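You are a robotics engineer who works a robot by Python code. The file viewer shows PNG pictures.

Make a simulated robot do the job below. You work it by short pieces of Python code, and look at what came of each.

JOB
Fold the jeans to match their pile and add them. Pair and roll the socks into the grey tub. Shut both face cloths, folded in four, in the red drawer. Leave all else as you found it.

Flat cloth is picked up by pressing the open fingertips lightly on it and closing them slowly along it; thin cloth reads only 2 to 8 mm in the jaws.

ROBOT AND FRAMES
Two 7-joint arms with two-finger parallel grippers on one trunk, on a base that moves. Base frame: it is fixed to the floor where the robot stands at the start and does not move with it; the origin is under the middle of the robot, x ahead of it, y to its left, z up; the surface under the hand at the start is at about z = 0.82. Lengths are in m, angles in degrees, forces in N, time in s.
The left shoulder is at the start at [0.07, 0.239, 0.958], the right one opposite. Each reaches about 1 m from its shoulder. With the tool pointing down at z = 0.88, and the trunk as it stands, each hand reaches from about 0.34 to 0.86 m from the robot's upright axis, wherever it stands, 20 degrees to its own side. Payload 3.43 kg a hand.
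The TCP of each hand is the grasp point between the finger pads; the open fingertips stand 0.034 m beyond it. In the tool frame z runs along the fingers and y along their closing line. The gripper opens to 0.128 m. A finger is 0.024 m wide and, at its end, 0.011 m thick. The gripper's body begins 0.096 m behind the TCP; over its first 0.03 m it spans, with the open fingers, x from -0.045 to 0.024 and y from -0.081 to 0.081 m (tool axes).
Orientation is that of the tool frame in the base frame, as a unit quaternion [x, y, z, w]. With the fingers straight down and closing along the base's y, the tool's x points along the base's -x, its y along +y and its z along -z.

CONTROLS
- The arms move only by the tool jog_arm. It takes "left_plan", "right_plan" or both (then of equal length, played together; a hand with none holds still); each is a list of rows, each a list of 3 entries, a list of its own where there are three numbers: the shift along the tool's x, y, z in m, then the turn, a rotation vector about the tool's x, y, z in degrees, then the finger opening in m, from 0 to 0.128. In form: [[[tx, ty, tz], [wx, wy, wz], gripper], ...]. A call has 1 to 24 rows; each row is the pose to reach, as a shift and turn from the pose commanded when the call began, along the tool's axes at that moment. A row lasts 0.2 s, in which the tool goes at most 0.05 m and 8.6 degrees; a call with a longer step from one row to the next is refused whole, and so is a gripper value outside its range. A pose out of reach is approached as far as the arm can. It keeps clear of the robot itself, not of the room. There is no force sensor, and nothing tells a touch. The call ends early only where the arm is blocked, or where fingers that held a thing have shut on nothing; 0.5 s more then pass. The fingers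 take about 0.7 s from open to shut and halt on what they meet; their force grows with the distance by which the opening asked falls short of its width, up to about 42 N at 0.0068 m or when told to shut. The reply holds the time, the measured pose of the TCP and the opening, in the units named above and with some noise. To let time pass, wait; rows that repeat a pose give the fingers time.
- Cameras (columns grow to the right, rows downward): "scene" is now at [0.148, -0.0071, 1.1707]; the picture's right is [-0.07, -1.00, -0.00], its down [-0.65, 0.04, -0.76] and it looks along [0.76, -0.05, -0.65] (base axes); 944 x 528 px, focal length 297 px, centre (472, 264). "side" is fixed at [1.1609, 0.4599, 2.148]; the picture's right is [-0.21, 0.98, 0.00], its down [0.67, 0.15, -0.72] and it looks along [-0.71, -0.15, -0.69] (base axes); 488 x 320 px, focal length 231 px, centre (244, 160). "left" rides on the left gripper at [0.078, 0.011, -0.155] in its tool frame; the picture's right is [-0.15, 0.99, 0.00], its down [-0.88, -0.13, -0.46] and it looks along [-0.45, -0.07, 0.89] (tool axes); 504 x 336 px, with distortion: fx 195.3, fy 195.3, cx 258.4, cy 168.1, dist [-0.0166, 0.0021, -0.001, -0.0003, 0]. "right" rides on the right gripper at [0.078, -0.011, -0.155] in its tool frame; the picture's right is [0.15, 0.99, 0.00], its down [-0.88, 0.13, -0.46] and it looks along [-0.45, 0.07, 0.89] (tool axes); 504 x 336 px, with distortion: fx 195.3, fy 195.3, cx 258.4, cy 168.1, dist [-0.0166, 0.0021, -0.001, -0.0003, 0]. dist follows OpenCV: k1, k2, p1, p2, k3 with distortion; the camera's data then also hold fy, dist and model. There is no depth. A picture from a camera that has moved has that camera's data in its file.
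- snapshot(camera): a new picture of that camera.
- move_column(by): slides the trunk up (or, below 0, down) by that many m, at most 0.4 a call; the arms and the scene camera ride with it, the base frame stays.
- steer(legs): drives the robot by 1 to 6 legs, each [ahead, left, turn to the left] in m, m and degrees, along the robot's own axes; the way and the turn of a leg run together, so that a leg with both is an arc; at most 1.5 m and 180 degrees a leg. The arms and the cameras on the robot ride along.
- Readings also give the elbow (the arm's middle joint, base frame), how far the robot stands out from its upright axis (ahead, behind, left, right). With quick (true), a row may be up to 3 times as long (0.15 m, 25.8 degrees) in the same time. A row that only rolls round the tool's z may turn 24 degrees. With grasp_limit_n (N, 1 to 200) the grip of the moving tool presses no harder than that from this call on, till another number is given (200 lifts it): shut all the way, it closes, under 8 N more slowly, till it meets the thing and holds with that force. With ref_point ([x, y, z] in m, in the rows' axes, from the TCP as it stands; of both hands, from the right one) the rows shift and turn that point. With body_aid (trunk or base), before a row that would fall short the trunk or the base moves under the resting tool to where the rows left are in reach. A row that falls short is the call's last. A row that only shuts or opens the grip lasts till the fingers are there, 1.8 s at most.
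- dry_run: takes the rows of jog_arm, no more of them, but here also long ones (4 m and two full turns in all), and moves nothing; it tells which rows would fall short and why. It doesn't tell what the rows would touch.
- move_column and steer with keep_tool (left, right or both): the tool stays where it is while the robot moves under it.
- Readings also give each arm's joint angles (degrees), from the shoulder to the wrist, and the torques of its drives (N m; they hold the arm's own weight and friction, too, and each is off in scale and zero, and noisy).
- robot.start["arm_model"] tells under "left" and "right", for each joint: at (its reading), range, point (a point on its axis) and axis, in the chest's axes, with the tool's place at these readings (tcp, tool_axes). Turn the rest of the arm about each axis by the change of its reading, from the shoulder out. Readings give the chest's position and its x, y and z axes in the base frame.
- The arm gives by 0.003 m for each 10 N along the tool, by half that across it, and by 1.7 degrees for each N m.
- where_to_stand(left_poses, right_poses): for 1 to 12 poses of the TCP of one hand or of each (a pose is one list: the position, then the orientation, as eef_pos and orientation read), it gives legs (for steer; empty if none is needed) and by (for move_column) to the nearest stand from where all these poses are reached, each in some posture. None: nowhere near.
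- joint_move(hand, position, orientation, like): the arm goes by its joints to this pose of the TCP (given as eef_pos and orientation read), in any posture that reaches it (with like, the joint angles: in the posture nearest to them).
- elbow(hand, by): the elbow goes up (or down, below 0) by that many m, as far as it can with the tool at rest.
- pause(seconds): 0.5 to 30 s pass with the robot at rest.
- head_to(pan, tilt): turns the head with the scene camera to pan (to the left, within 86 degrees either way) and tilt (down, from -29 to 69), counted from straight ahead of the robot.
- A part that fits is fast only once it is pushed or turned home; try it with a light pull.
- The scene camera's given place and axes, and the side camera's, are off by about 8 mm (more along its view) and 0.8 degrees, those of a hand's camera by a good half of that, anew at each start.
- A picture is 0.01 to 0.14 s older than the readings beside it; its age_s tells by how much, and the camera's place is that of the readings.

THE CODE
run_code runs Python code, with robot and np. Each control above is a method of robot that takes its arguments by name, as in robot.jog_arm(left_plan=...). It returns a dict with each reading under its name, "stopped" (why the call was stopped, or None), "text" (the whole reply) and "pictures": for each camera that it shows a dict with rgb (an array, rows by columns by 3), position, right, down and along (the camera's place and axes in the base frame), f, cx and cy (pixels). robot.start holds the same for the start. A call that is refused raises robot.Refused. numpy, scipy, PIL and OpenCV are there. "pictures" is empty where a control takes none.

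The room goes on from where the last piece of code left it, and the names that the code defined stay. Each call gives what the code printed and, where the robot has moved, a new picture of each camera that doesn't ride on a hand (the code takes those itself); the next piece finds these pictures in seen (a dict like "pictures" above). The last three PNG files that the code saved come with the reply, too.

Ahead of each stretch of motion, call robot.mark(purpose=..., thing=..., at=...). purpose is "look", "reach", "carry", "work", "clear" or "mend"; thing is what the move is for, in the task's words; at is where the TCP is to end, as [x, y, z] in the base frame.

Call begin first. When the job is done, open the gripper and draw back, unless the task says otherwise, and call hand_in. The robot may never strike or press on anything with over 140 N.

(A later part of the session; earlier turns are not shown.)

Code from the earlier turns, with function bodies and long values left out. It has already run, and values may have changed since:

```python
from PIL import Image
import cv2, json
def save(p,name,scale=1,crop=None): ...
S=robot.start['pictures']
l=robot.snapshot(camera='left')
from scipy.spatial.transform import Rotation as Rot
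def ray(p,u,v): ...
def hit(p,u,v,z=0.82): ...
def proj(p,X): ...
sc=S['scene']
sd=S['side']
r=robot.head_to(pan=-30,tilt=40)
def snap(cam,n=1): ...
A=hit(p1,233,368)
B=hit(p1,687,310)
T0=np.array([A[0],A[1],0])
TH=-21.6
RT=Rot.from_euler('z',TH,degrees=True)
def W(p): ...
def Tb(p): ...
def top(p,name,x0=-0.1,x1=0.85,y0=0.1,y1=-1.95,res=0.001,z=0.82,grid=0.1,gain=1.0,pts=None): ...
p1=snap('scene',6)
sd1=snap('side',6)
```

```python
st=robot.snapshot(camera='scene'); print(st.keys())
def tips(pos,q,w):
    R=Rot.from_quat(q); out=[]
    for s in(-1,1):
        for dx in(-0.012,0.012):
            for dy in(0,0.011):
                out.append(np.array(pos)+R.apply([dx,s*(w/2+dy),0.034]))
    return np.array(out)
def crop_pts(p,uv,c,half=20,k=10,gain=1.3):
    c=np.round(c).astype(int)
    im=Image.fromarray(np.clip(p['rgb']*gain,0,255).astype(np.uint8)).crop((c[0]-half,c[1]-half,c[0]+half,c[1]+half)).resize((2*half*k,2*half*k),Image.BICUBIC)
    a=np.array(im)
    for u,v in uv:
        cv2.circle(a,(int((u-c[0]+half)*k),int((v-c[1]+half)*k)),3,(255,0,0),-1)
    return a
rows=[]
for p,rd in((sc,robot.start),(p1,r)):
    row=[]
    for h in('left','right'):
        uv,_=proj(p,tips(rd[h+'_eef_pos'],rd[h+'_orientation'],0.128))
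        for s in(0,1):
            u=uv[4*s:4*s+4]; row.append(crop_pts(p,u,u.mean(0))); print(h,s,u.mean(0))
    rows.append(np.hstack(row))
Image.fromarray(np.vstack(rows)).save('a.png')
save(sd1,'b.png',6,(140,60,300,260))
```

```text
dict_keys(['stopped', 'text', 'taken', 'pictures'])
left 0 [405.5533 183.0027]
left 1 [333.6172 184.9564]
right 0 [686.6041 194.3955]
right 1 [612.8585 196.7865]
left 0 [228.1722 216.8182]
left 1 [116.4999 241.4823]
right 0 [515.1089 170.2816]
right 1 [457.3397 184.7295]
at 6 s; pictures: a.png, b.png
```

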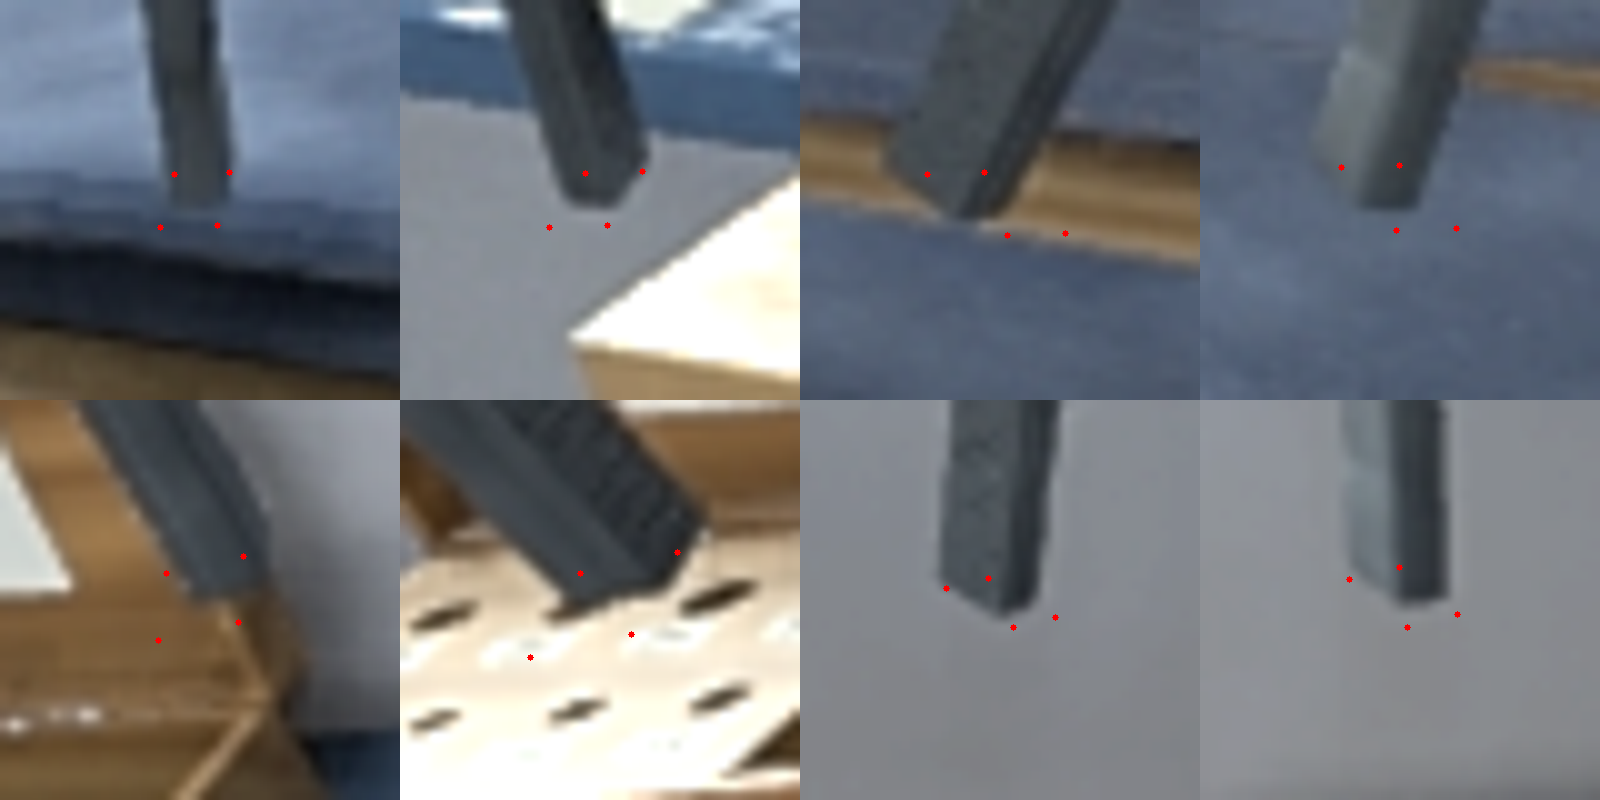

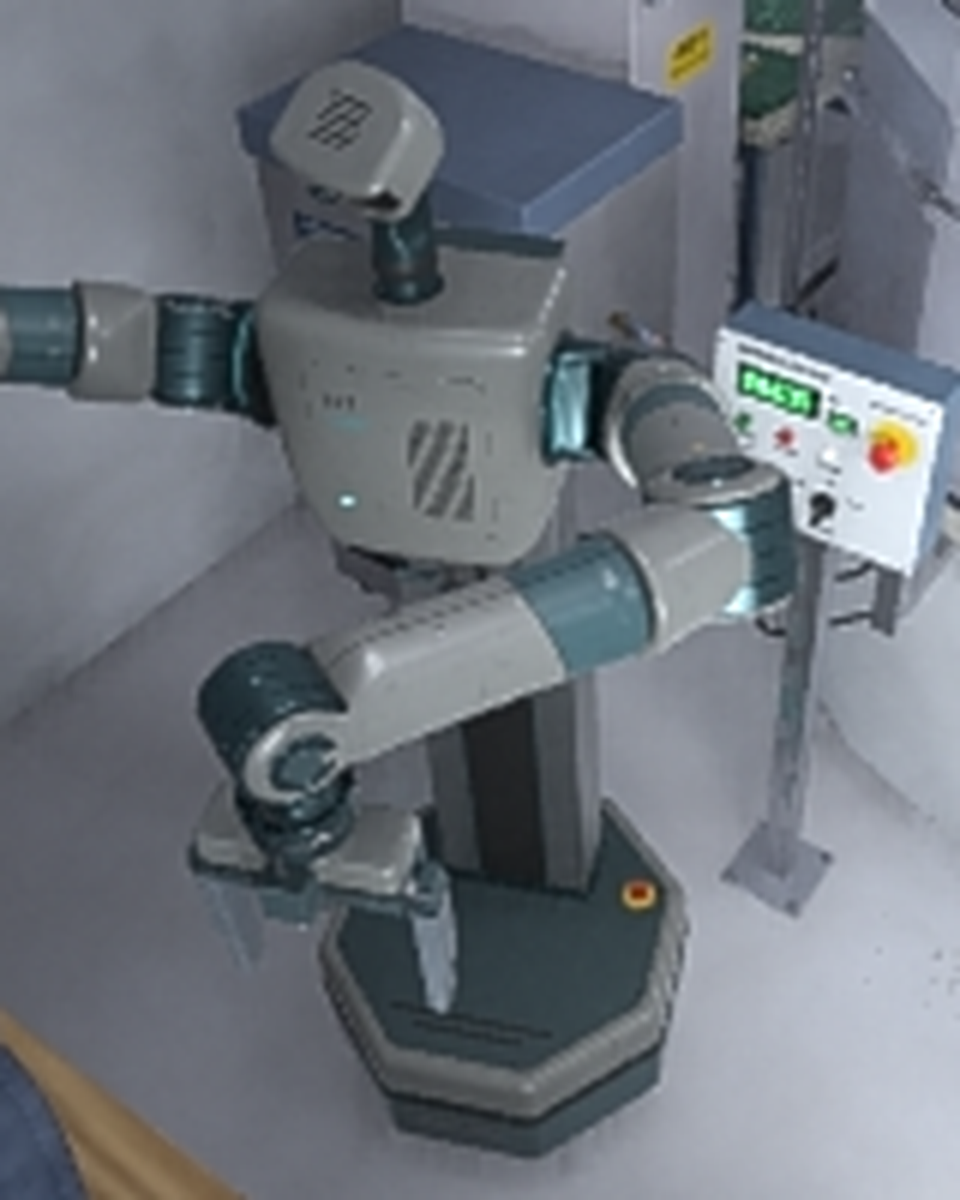

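```python
from scipy.optimize import least_squares
def corr(p,x):
    q=dict(p); M=np.stack([p['right'],p['down'],p['along']],1)
    M2=M@Rot.from_rotvec(x[3:6]).as_matrix()
    q['position']=np.array(p['position'])+M@x[:3]; q['right'],q['down'],q['along']=M2.T
    return q
OBS=[]
ds=[[(1.3,-1.8),(1.5,-2.0),(-6.1,-1.7),(-4.1,-2.0)],[(3,-3.3),(3.4,-4.2),(-1.6,-1.2),(-0.7,-1.8)]]
for (p,rd),dd in zip(((sc,robot.start),(p1,r)),ds):
    i=0
    for h in('left','right'):
        T=tips(rd[h+'_eef_pos'],rd[h+'_orientation'],0.128)
        for s in(0,1):
            X=T[4*s+2:4*s+4].mean(0); uv=proj(p,X)[0][0]+np.array(dd[i]); i+=1
            OBS.append(({k:v for k,v in p.items() if k!='rgb'},X,uv))
def cropgrid(p,c,half=15,k=12,gain=1.3):
    c=np.round(c).astype(int)
    a=np.array(Image.fromarray(np.clip(p['rgb']*gain,0,255).astype(np.uint8)).crop((c[0]-half,c[1]-half,c[0]+half,c[1]+half)).resize((2*half*k,2*half*k),Image.BICUBIC))
    cv2.drawMarker(a,(half*k,half*k),(255,0,0),0,10,1); return a
cs0=[(332,200),(499,201),(525,147),(620,184),(909,178),(536,172)]
cs1=[(233,368),(387,318),(392,243),(463,269),(620,216),(408,274)]
Image.fromarray(np.vstack([np.hstack([cropgrid(sc,c,12,12) for c in cs0]),np.hstack([cropgrid(p1,c,12,12) for c in cs1])])).save('a.png')
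def res(x):
    o=[(proj(corr(p,x),X)[0][0]-uv)/0.6 for p,X,uv in OBS]
    return np.concatenate(o+[x[:3]/0.008,x[3:]/np.radians(0.8)])
f=least_squares(res,np.zeros(6)); print(f.x[:3],np.degrees(f.x[3:]),f.fun.round(1)); CX=f.x
```

```text
[-0.006   0.0081 -0.0097] [0.1995 0.6747 0.0314] [-1.3 -0.1 -0.4 -0.2 -0.1  0.1  0.6  0.1 -0.3  0.   0.5  0.1  0.   0.2  0.7  0.  -0.8  1.  -1.2  0.2  0.8  0. ]
at 6 s; pictures: a.png
```

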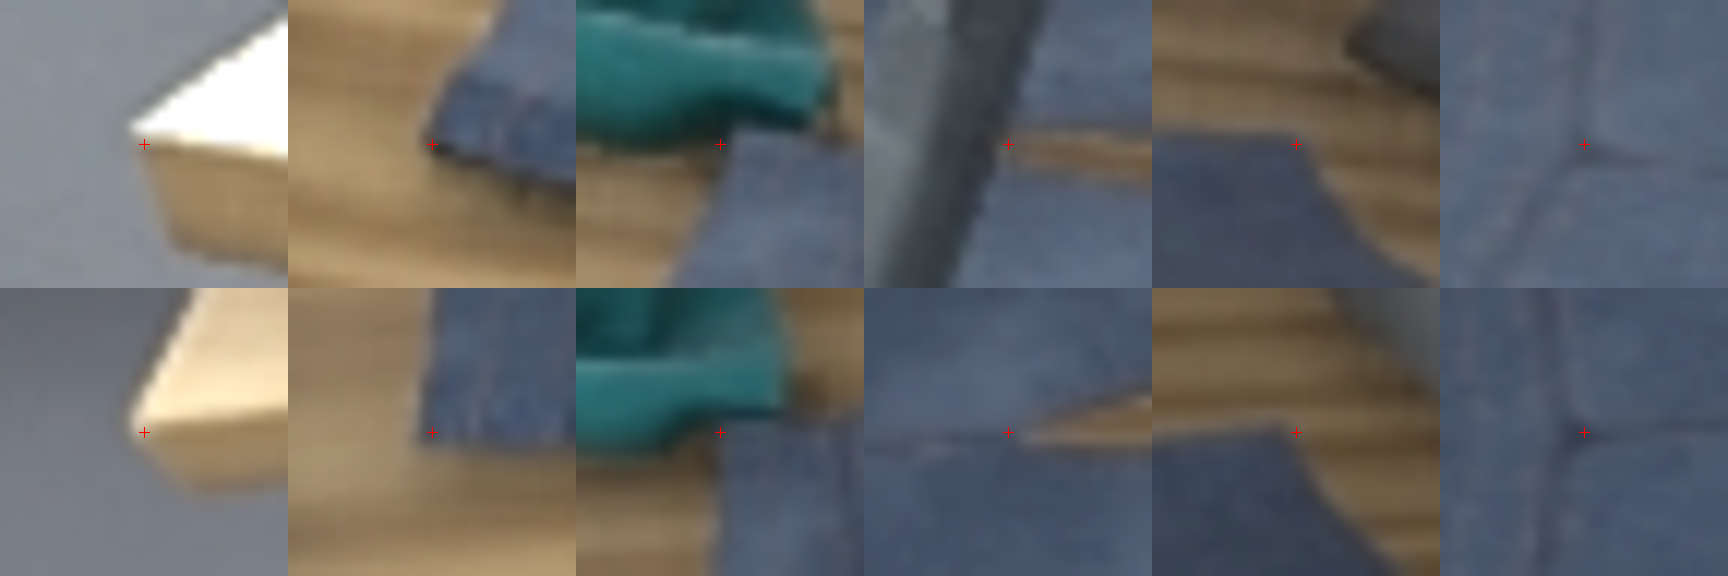

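```python
def tri(ps,uvs):
    A_=np.zeros((3,3));b=np.zeros(3);rs=[]
    for p,uv in zip(ps,uvs):
        o,d=ray(p,*uv); d=d/np.linalg.norm(d); M=np.eye(3)-np.outer(d,d); A_+=M; b+=M@o; rs.append((o,M))
    X=np.linalg.solve(A_,b); return X,[round(float(np.linalg.norm(M@(X-o))),4) for o,M in rs]
m0=[(330.8,198.8),(498.3,200.6),(526.2,145.7),(909.2,176.9),(535.6,173)]
m1=[(231.8,367.3),(385.9,318.6),(392,242),(619.5,215.5),(406.6,274)]
for a,b in zip(m0,m1): print(tri([corr(sc,CX),corr(p1,CX)],[a,b]))
pc=corr(p1,CX)
for uv in [(231.8,367.3),(687,309.5),(306.5,220),(622,197.5)]: print(hit(pc,*uv),Tb(hit(pc,*uv)))
# floor contact of table legs
print('leg',Tb(hit(pc,334,457,0)),Tb(hit(corr(sc,CX),399,369,0)))
print('right foot',Tb(hit(corr(sc,CX),808,347,0)), 'wall-floor', Tb(hit(corr(sc,CX),820,355,0)),Tb(hit(corr(sc,CX),915,490,0)))
save(np.clip(sc['rgb']*1.8,0,255).astype(np.uint8),'a.png',2.5,(330,200,944,528))
```

```text
(array([0.8282, 0.2968, 0.8162]), [0.0008, 0.0008])
(array([ 0.7733, -0.1142,  0.8267]), [0.0003, 0.0003])
(array([ 1.1519, -0.2642,  0.8274]), [0.0001, 0.0001])
(array([ 0.8113, -1.2438,  0.8397]), [0.0011, 0.0011])
(array([ 0.9432, -0.247 ,  0.8201]), [0.0003, 0.0003])
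[0.8249 0.2943 0.82  ] [-0.004  -0.0009  0.82  ]
[ 0.3233 -0.9735  0.82  ] [-0.0036 -1.3643  0.82  ]
[1.5232 0.0158 0.82  ] [ 0.7478 -0.0027  0.82  ]
[ 0.9446 -1.4425  0.82  ] [ 0.7467 -1.5716  0.82  ]
leg [ 0.0288 -0.0289  0.    ] [ 0.0247 -0.0327  0.    ]
right foot [ 0.6951 -1.7843  0.    ] wall-floor [ 0.6603 -1.814   0.    ] [ 0.1433 -1.8294  0.    ]
at 6 s; pictures: a.png
```

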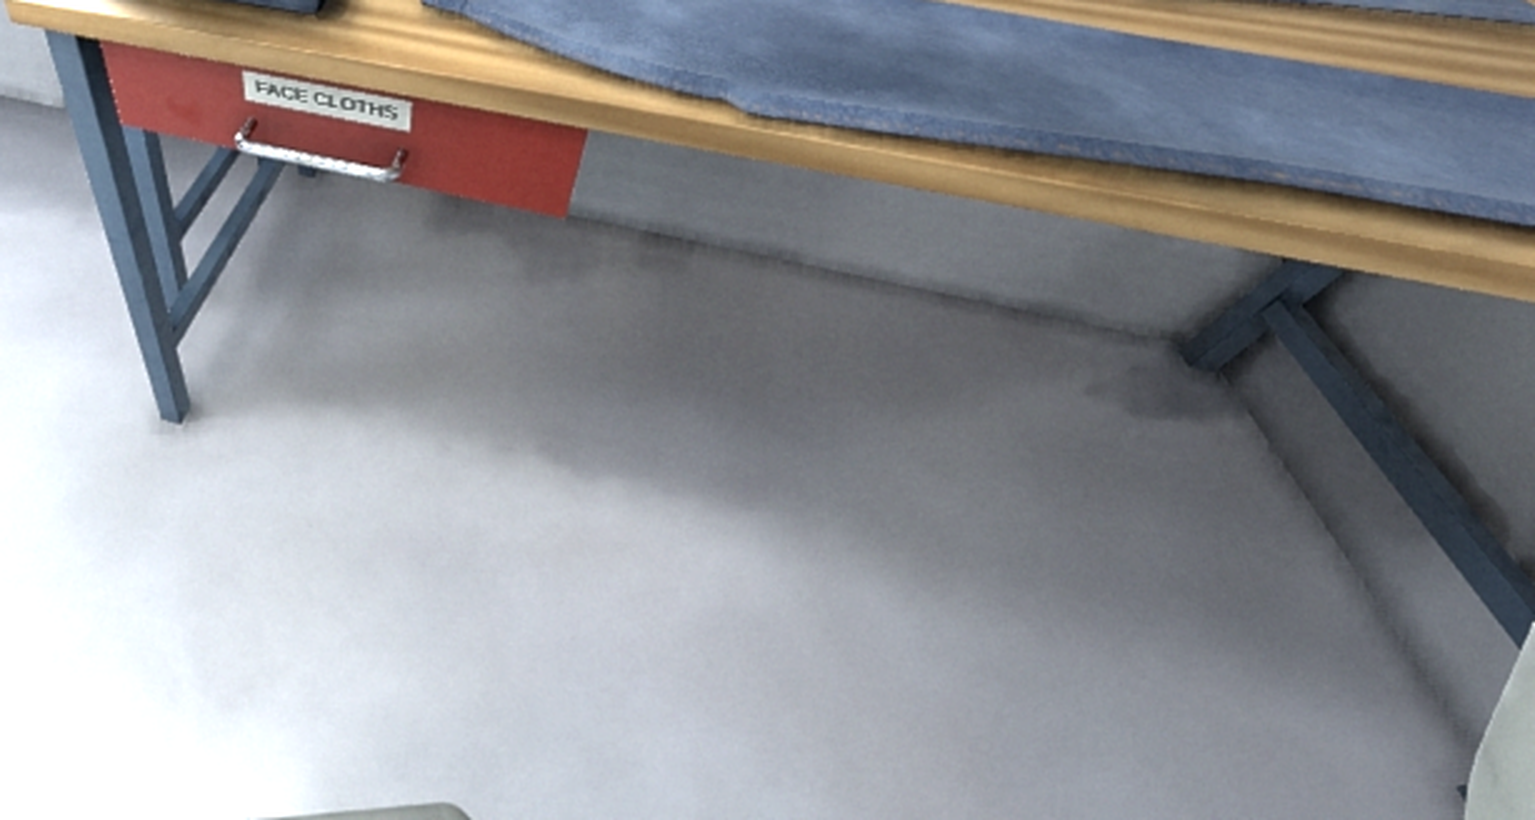

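```python
from scipy.spatial.transform import Slerp
from scipy.interpolate import PchipInterpolator
T0=np.array([0.825,0.295,0.]); ZT=0.819
AM=robot.start['arm_model']
def fk(h,q):
    m=AM[h]; R=np.eye(3); t=np.zeros(3); pts=[]
    for a0,a,p,ax in zip(m['at'],q,m['point'],m['axis']):
        p=np.array(p); ax=np.array(ax)/np.linalg.norm(ax); pts.append(R@p+t)
        Rj=Rot.from_rotvec(ax*np.radians(a-a0)).as_matrix()
        t=t+R@(p-Rj@p); R=R@Rj
    return R@np.array(m['tcp'])+t, Rot.from_matrix(R@np.array(m['tool_axes']).T), np.array(pts)
def ori(yaw,tdir=0,tilt=0):
    # table frame; yaw = azimuth of tool x (camera side); fingers lean toward azimuth tdir by tilt
    R=Rot.from_euler('z',yaw-180,degrees=True)*Rot.from_quat([0,1,0,0])
    a=np.radians(tdir); return Rot.from_rotvec(np.array([np.sin(a),-np.cos(a),0])*np.radians(tilt))*R
def tcp_from_tip(tip,R): return np.array(tip,float)-R.apply([0,0,0.034])
def ik(h,pos,R,stand,q0,wq=0.0005):
    # stand: x,y,heading(table frame),chest z
    Rs=Rot.from_euler('z',stand[2],degrees=True); pl=Rs.inv().apply(np.array(pos)-[stand[0],stand[1],stand[3]]); Rl=Rs.inv()*R
    lo,hi=np.array(AM[h]['range']).T; lo=lo+3; hi=hi-3
    def f(q):
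        p,Rq,_=fk(h,q); return np.concatenate([(p-pl)*10,(Rq*Rl.inv()).as_rotvec()*2,wq*(q-q0)/10])
    s=least_squares(f,np.clip(q0,lo+.1,hi-.1),bounds=(lo,hi),max_nfev=60)
    p,Rq,pts=fk(h,s.x)
    return s.x,np.linalg.norm(p-pl),np.degrees((Rq*Rl.inv()).magnitude()),Rs.apply(pts[3])+[stand[0],stand[1],stand[3]]
def wpose(p,R): return list(map(float,W(p)))+list(map(float,(RT*R).as_quat()))
seqL=[([0.53,-0.47,ZT],ori(-90)),([0.31,-0.47,ZT+0.2],ori(-90,0,15)),([0.08,-0.47,ZT+0.02],ori(-90,0,40))]
seqR=[([0.55,-1.37,ZT],ori(90)),([0.31,-1.37,ZT+0.22],ori(90,0,15)),([0.06,-1.37,ZT+0.02],ori(90,0,40))]
for stand in([-0.2,-0.92,0,1.338],[-0.2,-0.92,0,1.25],[-0.15,-0.92,0,1.338]):
    print(stand)
    for h,seq in(('left',seqL),('right',seqR)):
        q=np.array(AM[h]['at'])
        for tp,R in seq:
            q,e,ea,el=ik(h,tcp_from_tip(tp,R),R,stand,q); print(h,q.round(0),round(e,4),round(ea,1),el.round(2))
w=robot.where_to_stand(left_poses=[wpose(tcp_from_tip(*s),s[1]) for s in seqL],right_poses=[wpose(tcp_from_tip(*s),s[1]) for s in seqR]); print(w['text'])
for uv in[(225,206.7),(212,155),(205,117),(223,253)]:
    o,d=ray(sd1,*uv); print(uv,o+d*(-o[1]/d[1]))
```

```text
[-0.2, -0.92, 0, 1.338]
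left [  76.   34. -111.   41.  -75.   63.  -84.] 0.0 0.0 [ 0.23 -0.47  1.24]
left [  90.   79. -100.  122. -106.   71.  -44.] 0.0 0.0 [-0.02 -0.26  1.33]
left [  88.  111. -144.  134. -161.   26.  -34.] 0.0361 12.9 [-0.27 -0.27  1.32]
right [  75.   27. -115.   28.  -67.   64.  -92.] 0.0 0.0 [ 0.24 -1.33  1.23]
right [  94.   80. -101.  123. -104.   73.  -45.] 0.0 0.0 [-0.03 -1.57  1.34]
right [  87.  115. -144.  135. -161.   24.  -37.] 0.0381 12.7 [-0.3  -1.56  1.32]
[-0.2, -0.92, 0, 1.25]
left [  85.   39. -111.   53.  -78.   68.  -78.] 0.0 0.0 [ 0.22 -0.43  1.21]
left [102.  80. -99. 123. -97.  81. -46.] 0.0 0.0 [-0.03 -0.26  1.27]
left [  96.  127. -144.  141. -161.   28.  -45.] 0.0159 5.2 [-0.37 -0.32  1.2 ]
right [  86.   34. -118.   44.  -70.   67.  -83.] 0.0 0.0 [ 0.23 -1.38  1.21]
right [ 109.   80. -103.  123.  -94.   82.  -47.] 0.0 0.0 [-0.03 -1.57  1.28]
right [ 108.  144. -143.  141. -136.   35.  -81.] 0.0163 4.8 [-0.44 -1.43  1.12]
[-0.15, -0.92, 0, 1.338]
left [  79.   42. -116.   60.  -80.   58.  -73.] 0.0 0.0 [ 0.25 -0.41  1.26]
left [  93.   85. -104.  130. -108.   71.  -42.] 0.0 0.0 [-0.02 -0.26  1.33]
left [  85.  119. -144.  136. -161.   22.  -41.] 0.0413 12.4 [-0.28 -0.3   1.33]
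right [  80.   38. -121.   53.  -73.   57.  -78.] 0.0 0.0 [ 0.26 -1.4   1.27]
right [  98.   86. -106.  130. -106.   73.  -43.] 0.0 0.0 [-0.02 -1.58  1.34]
right [  83.  122. -144.  136. -161.   20.  -43.] 0.0434 12.2 [-0.3  -1.53  1.34]
legs: [[0.45, -0.45, 0.0]]
by: 0.0
(225, 206.7) [-0.0815  0.      0.2714]
(212, 155) [0.0733 0.     1.0888]
(205, 117) [0.1035 0.     1.4112]
(223, 253) [ 0.1189  0.     -0.3055]
at 6 s; pictures: scene, side
```

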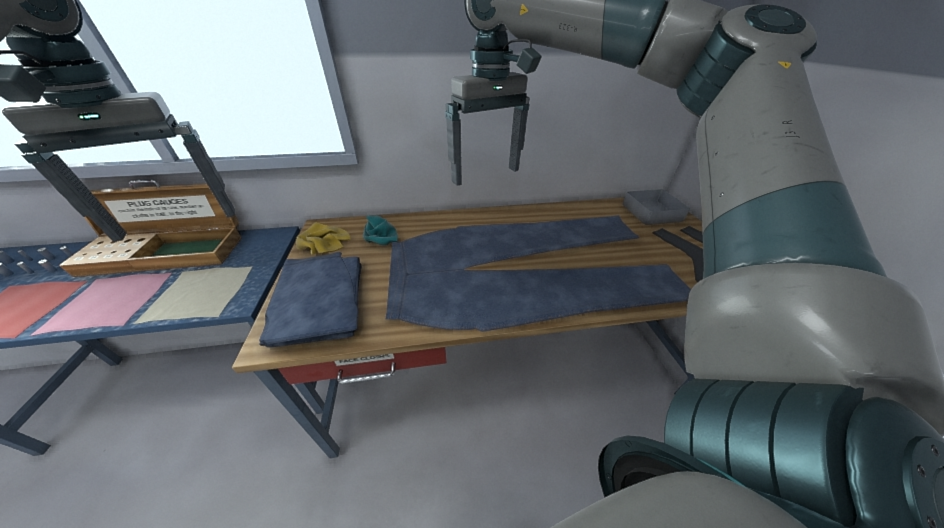

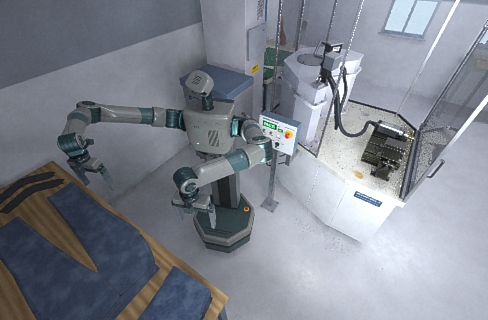

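```python
LAST={}
def upd(r):
    for k,v in r.items():
        if k not in('pictures','text'): LAST[k]=v
    return r
upd(r)
def stand():
    x,y,hd=LAST['robot x, y, heading']; p=Tb([x,y,0]); return [p[0],p[1],hd-TH,LAST['chest position'][2]]
def meas(h): return Tb(LAST[h+'_eef_pos']), RT.inv()*Rot.from_quat(LAST[h+'_orientation'])
def tip(h): p,R=meas(h); return p+R.apply([0,0,0.034])
def status():
    print('t',LAST['time'],'stopped',LAST['stopped'],'stand',np.round(stand(),3),'head',LAST['head pan, tilt'])
    for h in('left','right'):
        p,R=meas(h); print(h,'tip',tip(h),'z',R.apply([0,0,1]).round(2),'x',R.apply([1,0,0]).round(2),'w',LAST[h+'_grip_width'],'q',LAST[h+'_joint angles'],'elbow',Tb(LAST[h+'_elbow']).round(2))
def leg_to(x,y,hd,s=None):
    s=s or stand(); dth=np.radians(hd-s[2]); d=Rot.from_euler('z',-s[2]-np.degrees(dth)/2,degrees=True).apply([x-s[0],y-s[1],0])/np.sinc(dth/2/np.pi)
    return [float(d[0]),float(d[1]),float(np.degrees(dth))]
def scene(n=4): return corr(snap('scene',n),CX)
lg=leg_to(-0.20,-0.91,0); print(lg)
robot.mark(purpose="reach",thing="the jeans' far leg",at=list(map(float,W([0.5,-0.75,1.26]))))
r=upd(robot.steer(legs=[lg])); status()
r=upd(robot.move_column(by=-0.07))
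r=upd(robot.head_to(pan=0,tilt=55)); status()
p2=scene(); top(p2,'a.png',gain=1.4,res=0.0011)
```

```text
[0.3868720975340997, -0.4167082972370808, -21.6]
t 9.7 stopped None stand [-0.199 -0.926  0.     1.338] head [-30.1, 40.1]
left tip [ 0.5052 -0.7664  1.2941] z [-0. -0. -1.] x [-1. -0.  0.] w 0.1279 q [116.7, 21.8, -103.7, 67.6, -66.1, 96.5, -135.8] elbow [ 0.24 -0.56  1.52]
right tip [ 0.4195 -1.2876  1.2965] z [-0. -0. -1.] x [-1. -0.  0.] w 0.1279 q [125.2, 47.9, -109.7, 87.2, -67.5, 98.3, -143.1] elbow [ 0.13 -1.46  1.51]
t 12.6 stopped None stand [-0.199 -0.926  0.1    1.269] head [0.1, 55.0]
left tip [ 0.5068 -0.7679  1.2234] z [-0.  0. -1.] x [-1. -0.  0.] w 0.1279 q [116.6, 21.8, -103.8, 67.5, -66.1, 96.5, -135.9] elbow [ 0.24 -0.56  1.45]
right tip [ 0.4208 -1.2891  1.2254] z [-0. -0. -1.] x [-1. -0.  0.] w 0.1279 q [125.0, 47.9, -109.6, 87.2, -67.6, 98.3, -143.1] elbow [ 0.13 -1.46  1.44]
at 13 s; pictures: scene, side, a.png
```

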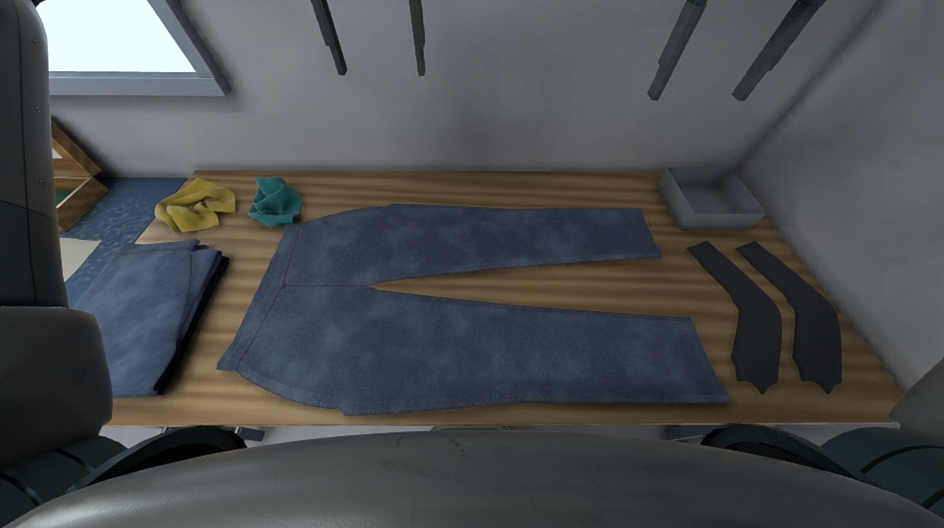

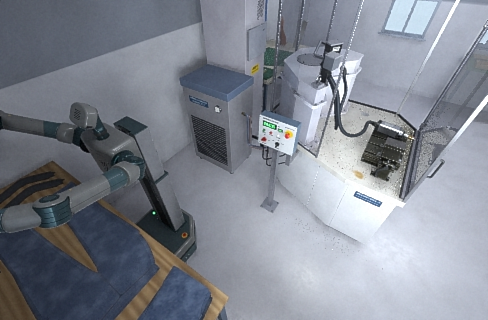

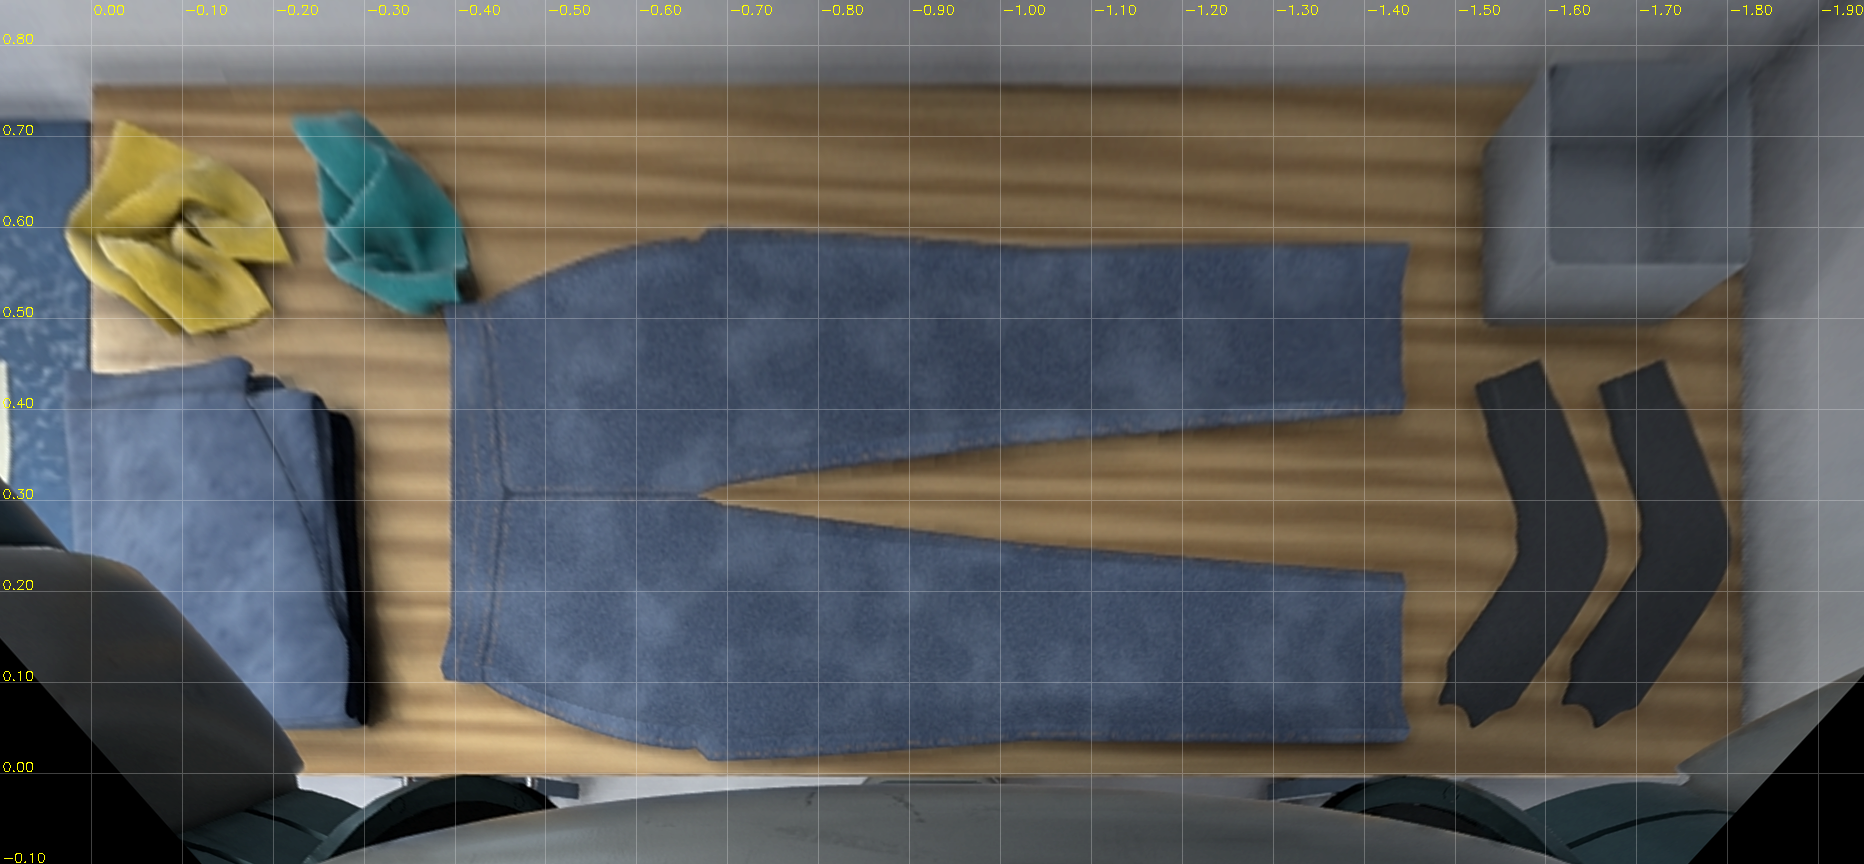

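```python
p2=scene(10)
def zoom(p,name,box,k=6,gain=1.5):
    a=np.clip(p['rgb'].astype(float)*gain,0,255).astype(np.uint8)
    im=Image.fromarray(a).crop(box); im=im.resize((int(im.width*k),int(im.height*k)),Image.BICUBIC)
    if name: im.save(name)
    return np.array(im)
zoom(p2,'a.png',(70,165,400,430),4.5,1.6)
zoom(p2,'b.png',(600,155,900,420),4.5,2.0)
# pile corners by two views
print(tri([corr(p1,CX),p2],[(341.5,253),(198,239.5)]))
print(tri([corr(p1,CX),p2],[(356.5,329.5),(154,391)]))
```

```text
(array([ 1.1286, -0.0664,  0.865 ]), [0.002, 0.002])
(array([ 0.7524, -0.0254,  0.8569]), [0.0018, 0.0018])
at 13 s; pictures: a.png, b.png
```

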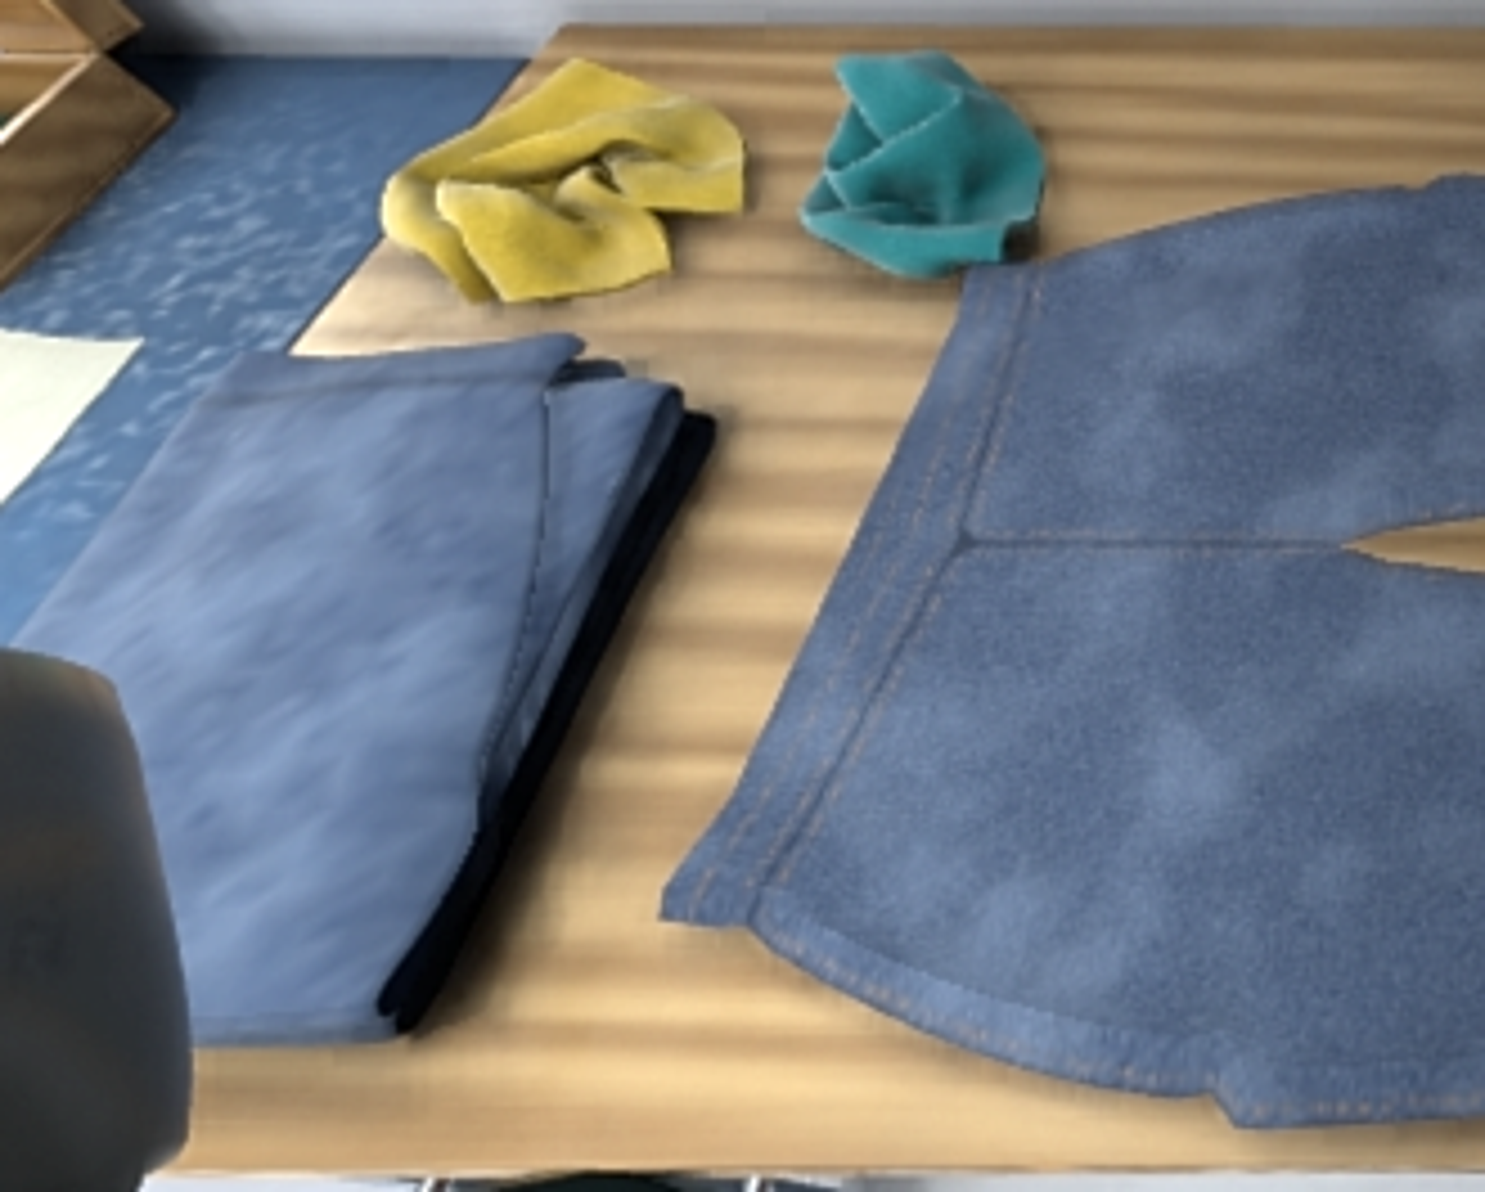

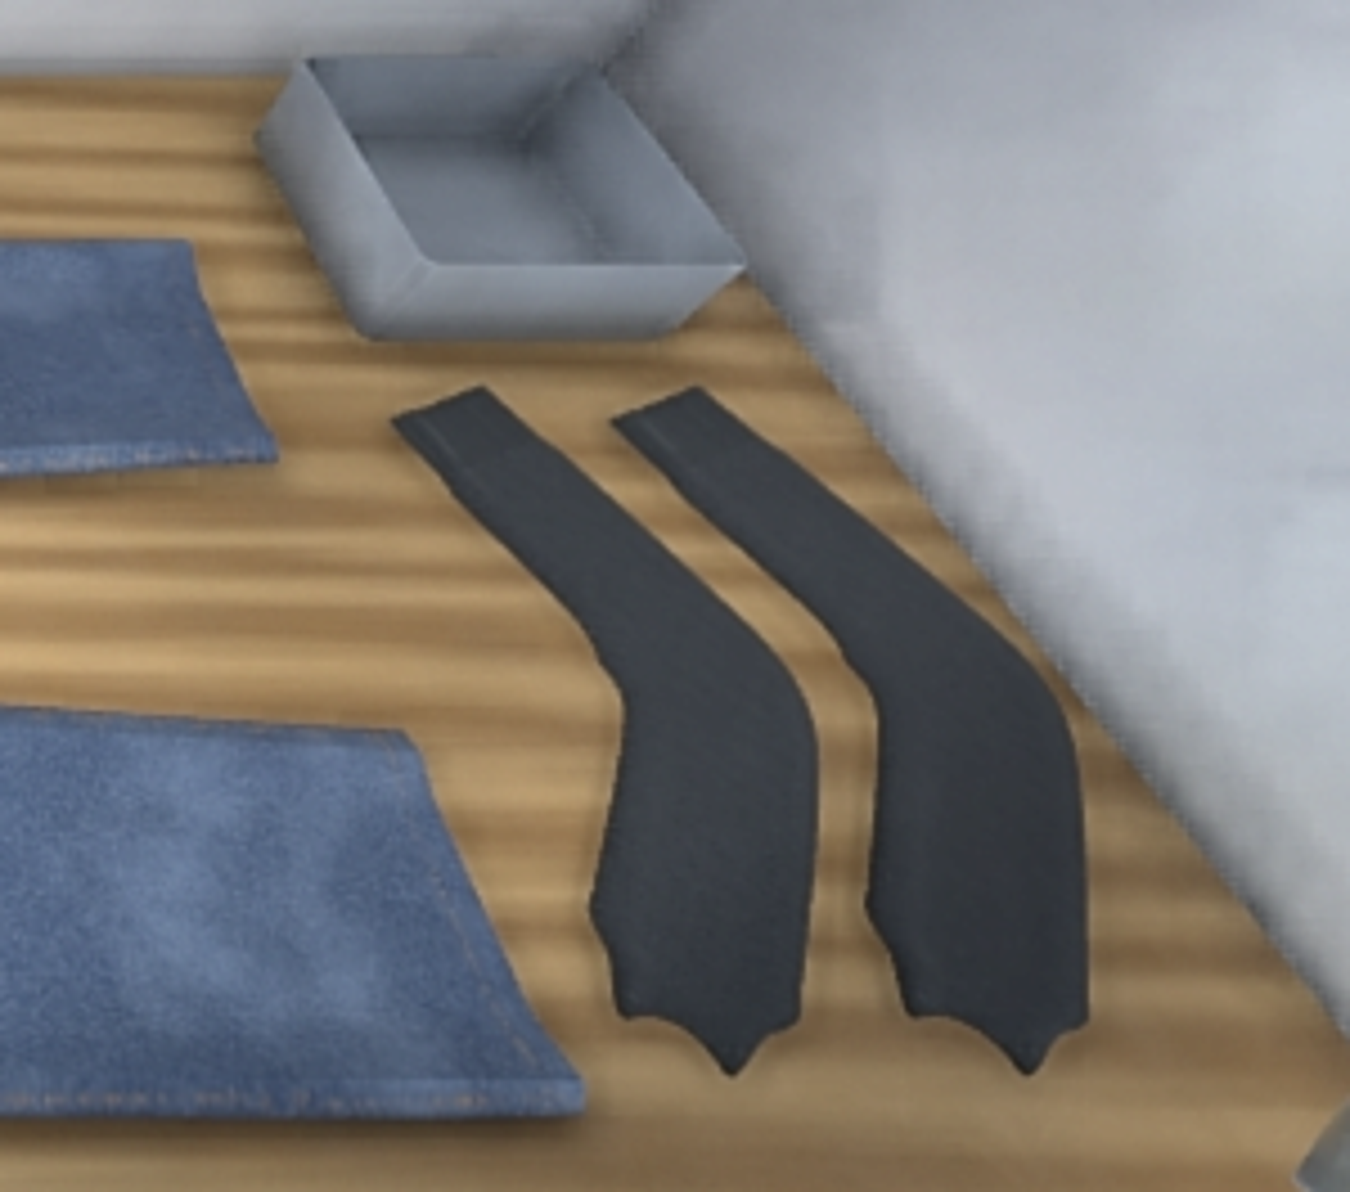

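```python
from scipy.spatial.transform import RotationSpline
CMD={}; GR={'left':0.128,'right':0.128}
TIP=np.array([0,0,0.034])
def sync(h=None):
    for k in([h] if h else('left','right')): CMD[k]=meas(k)
def ctip(h): return CMD[h][0]+CMD[h][1].apply(TIP)
def mk(h,keys,lin=False):
    # keys: (rows, tip position or None, Rot or None, grip or None) ; smooth path of the fingertips' midpoint
    ts=[0];P=[ctip(h)];Rs=[CMD[h][1]];G=[GR[h]]
    for n,p,R,g in keys:
        ts.append(ts[-1]+n);P.append(P[-1] if p is None else np.array(p,float));Rs.append(Rs[-1] if R is None else R);G.append(G[-1] if g is None else g)
    t=np.arange(1,ts[-1]+1);P=np.array(P)
    PP=np.stack([np.interp(t,ts,P[:,i]) for i in range(3)],1) if (lin or len(ts)<3) else PchipInterpolator(ts,P)(t)
    RR=Slerp(ts,Rot.concatenate(Rs))(t); GG=np.interp(t,ts,G)
    return [(PP[i]-RR[i].apply(TIP),RR[i],float(GG[i])) for i in range(len(t))]
def rows_of(h,path):
    p0,R0=CMD[h]
    return [[[float(x) for x in R0.inv().apply(p-p0)],[float(x) for x in np.degrees((R0.inv()*R).as_rotvec())],float(np.clip(g,0,0.128))] for p,R,g in path]
def steps(h,path):
    p0,R0=CMD[h];d=[];a=[]
    for p,R,g in path:
        d.append(np.linalg.norm(p-p0));a.append(np.degrees((R0.inv()*R).magnitude()));p0,R0=p,R
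    return max(d),max(a)
def pad(a,n): return a+[a[-1]]*(n-len(a))
def dry(L=None,R=None):
    kw={};n=max(len(x) for x in(L,R) if x)
    idx=np.unique(np.linspace(0,n-1,min(n,24)).round().astype(int))
    for h,pa in(('left',L),('right',R)):
        if pa: pa=pad(pa,n); kw[h+'_plan']=rows_of(h,[pa[i] for i in idx]); print(h,'max step',np.round(steps(h,pa),3),'rows',n)
    t=robot.dry_run(**kw)['text']; print(t); return t
def play(L=None,R=None,quiet=False,**kw):
    n=max(len(x) for x in(L,R) if x); pas={h:pad(pa,n) for h,pa in(('left',L),('right',R)) if pa}
    nc=int(np.ceil(n/24)); m=int(np.ceil(n/nc))
    for i in range(0,n,m):
        r=upd(robot.jog_arm(**{h+'_plan':rows_of(h,pa[i:i+m]) for h,pa in pas.items()},**kw))
        for h,pa in pas.items(): CMD[h]=pa[i:i+m][-1][:2]; GR[h]=pa[i:i+m][-1][2]
        if r['stopped']:
            print('STOPPED',r['text'])
            for h in pas: sync(h)
            break
    if not quiet:
        status()
        for h in pas: print(h,'tip-cmd',(tip(h)-ctip(h)),'deg',round(np.degrees((meas(h)[1]*CMD[h][1].inv()).magnitude()),2),'tq',LAST[h+'_joint torques'])
    return r
def mark(purpose,thing,p): robot.mark(purpose=purpose,thing=thing,at=[float(x) for x in W(p)])
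def hands(name='c.png',n=2,k=1.8,which=('left','right'),gain=1.3):
    ps={h:snap(h,n) for h in which}
    save(np.clip(np.hstack([ps[h]['rgb'] for h in which])*gain,0,255).astype(np.uint8),name,k); return ps
sync()
gL=np.array([0.530,-0.53,ZT]); gR=np.array([0.553,-1.37,ZT])
L=mk('left',[(8,gL+[0,-0.03,0.14],ori(-110),0.085),(4,gL+[0,0,0.03],ori(-90),0.07)])
R=mk('right',[(8,gR+[-0.02,0,0.14],ori(110),0.085),(4,gR+[0,0,0.03],ori(90),0.07)])
t=dry(L,R)
```

```text
left max step [0.052 8.745] rows 12
right max step [0.045 8.755] rows 12
every row is in reach
at 13 s; pictures: scene, side
```

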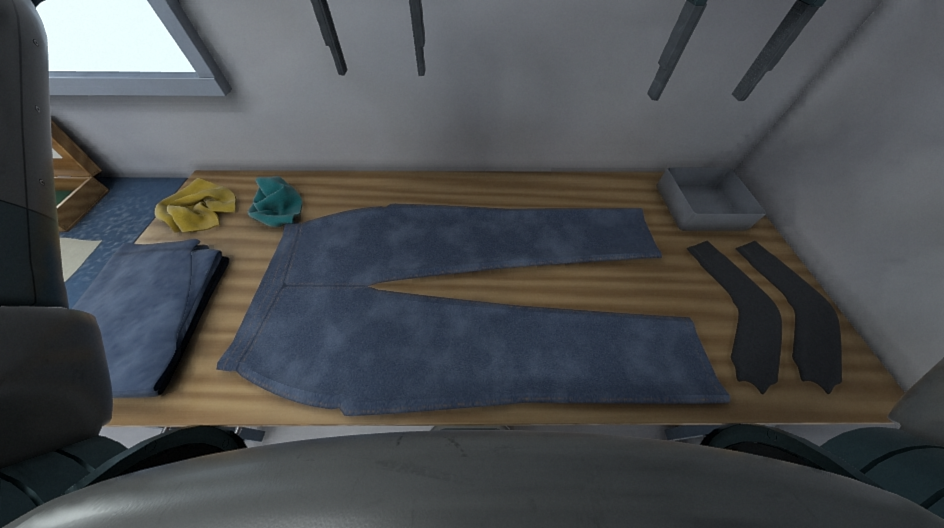

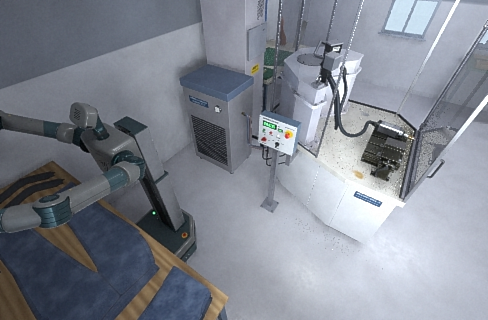

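```python
L=mk('left',[(9,gL+[0,-0.03,0.14],ori(-110),0.085),(4,gL+[0,0,0.03],ori(-90),0.07)])
R=mk('right',[(9,gR+[-0.02,0,0.14],ori(110),0.085),(4,gR+[0,0,0.03],ori(90),0.07)])
mark("reach","the jeans' far leg, at hip and hem",gL+[0,0,0.034])
r=play(L,R); print(r['pictures'].keys())
hp=hands(n=3); p3=scene()
rows=[]
for h in('left','right'):
    uv,_=proj(p3,tips(LAST[h+'_eef_pos'],LAST[h+'_orientation'],LAST[h+'_grip_width'])); rows.append(crop_pts(p3,uv,uv.mean(0),half=30,k=12))
Image.fromarray(np.hstack(rows)).save('a.png')
```

```text
t 16.5 stopped None stand [-0.199 -0.926  0.1    1.268] head [0.1, 55.0]
left tip [ 0.5294 -0.5291  0.8496] z [-0.  0. -1.] x [ 0. -1. -0.] w 0.0698 q [91.1, 38.0, -119.6, 63.3, -75.3, 64.6, -68.2] elbow [ 0.23 -0.44  1.26]
right tip [ 0.5524 -1.3679  0.8503] z [ 0.  0. -1.] x [-0.  1.  0.] w 0.0698 q [89.3, 36.5, -119.9, 51.1, -70.2, 66.1, -79.6] elbow [ 0.23 -1.4   1.25]
left tip-cmd [-0.0006  0.0009  0.0006] deg 0.28 tq [27.23, 0.79, 8.81, -2.77, -0.11, 0.04, 0.08]
right tip-cmd [-0.0006  0.0021  0.0013] deg 0.34 tq [25.82, 0.49, 5.91, -2.77, -0.13, 0.12, 0.0]
dict_keys([])
at 17 s; pictures: scene, side, c.png, a.png
```

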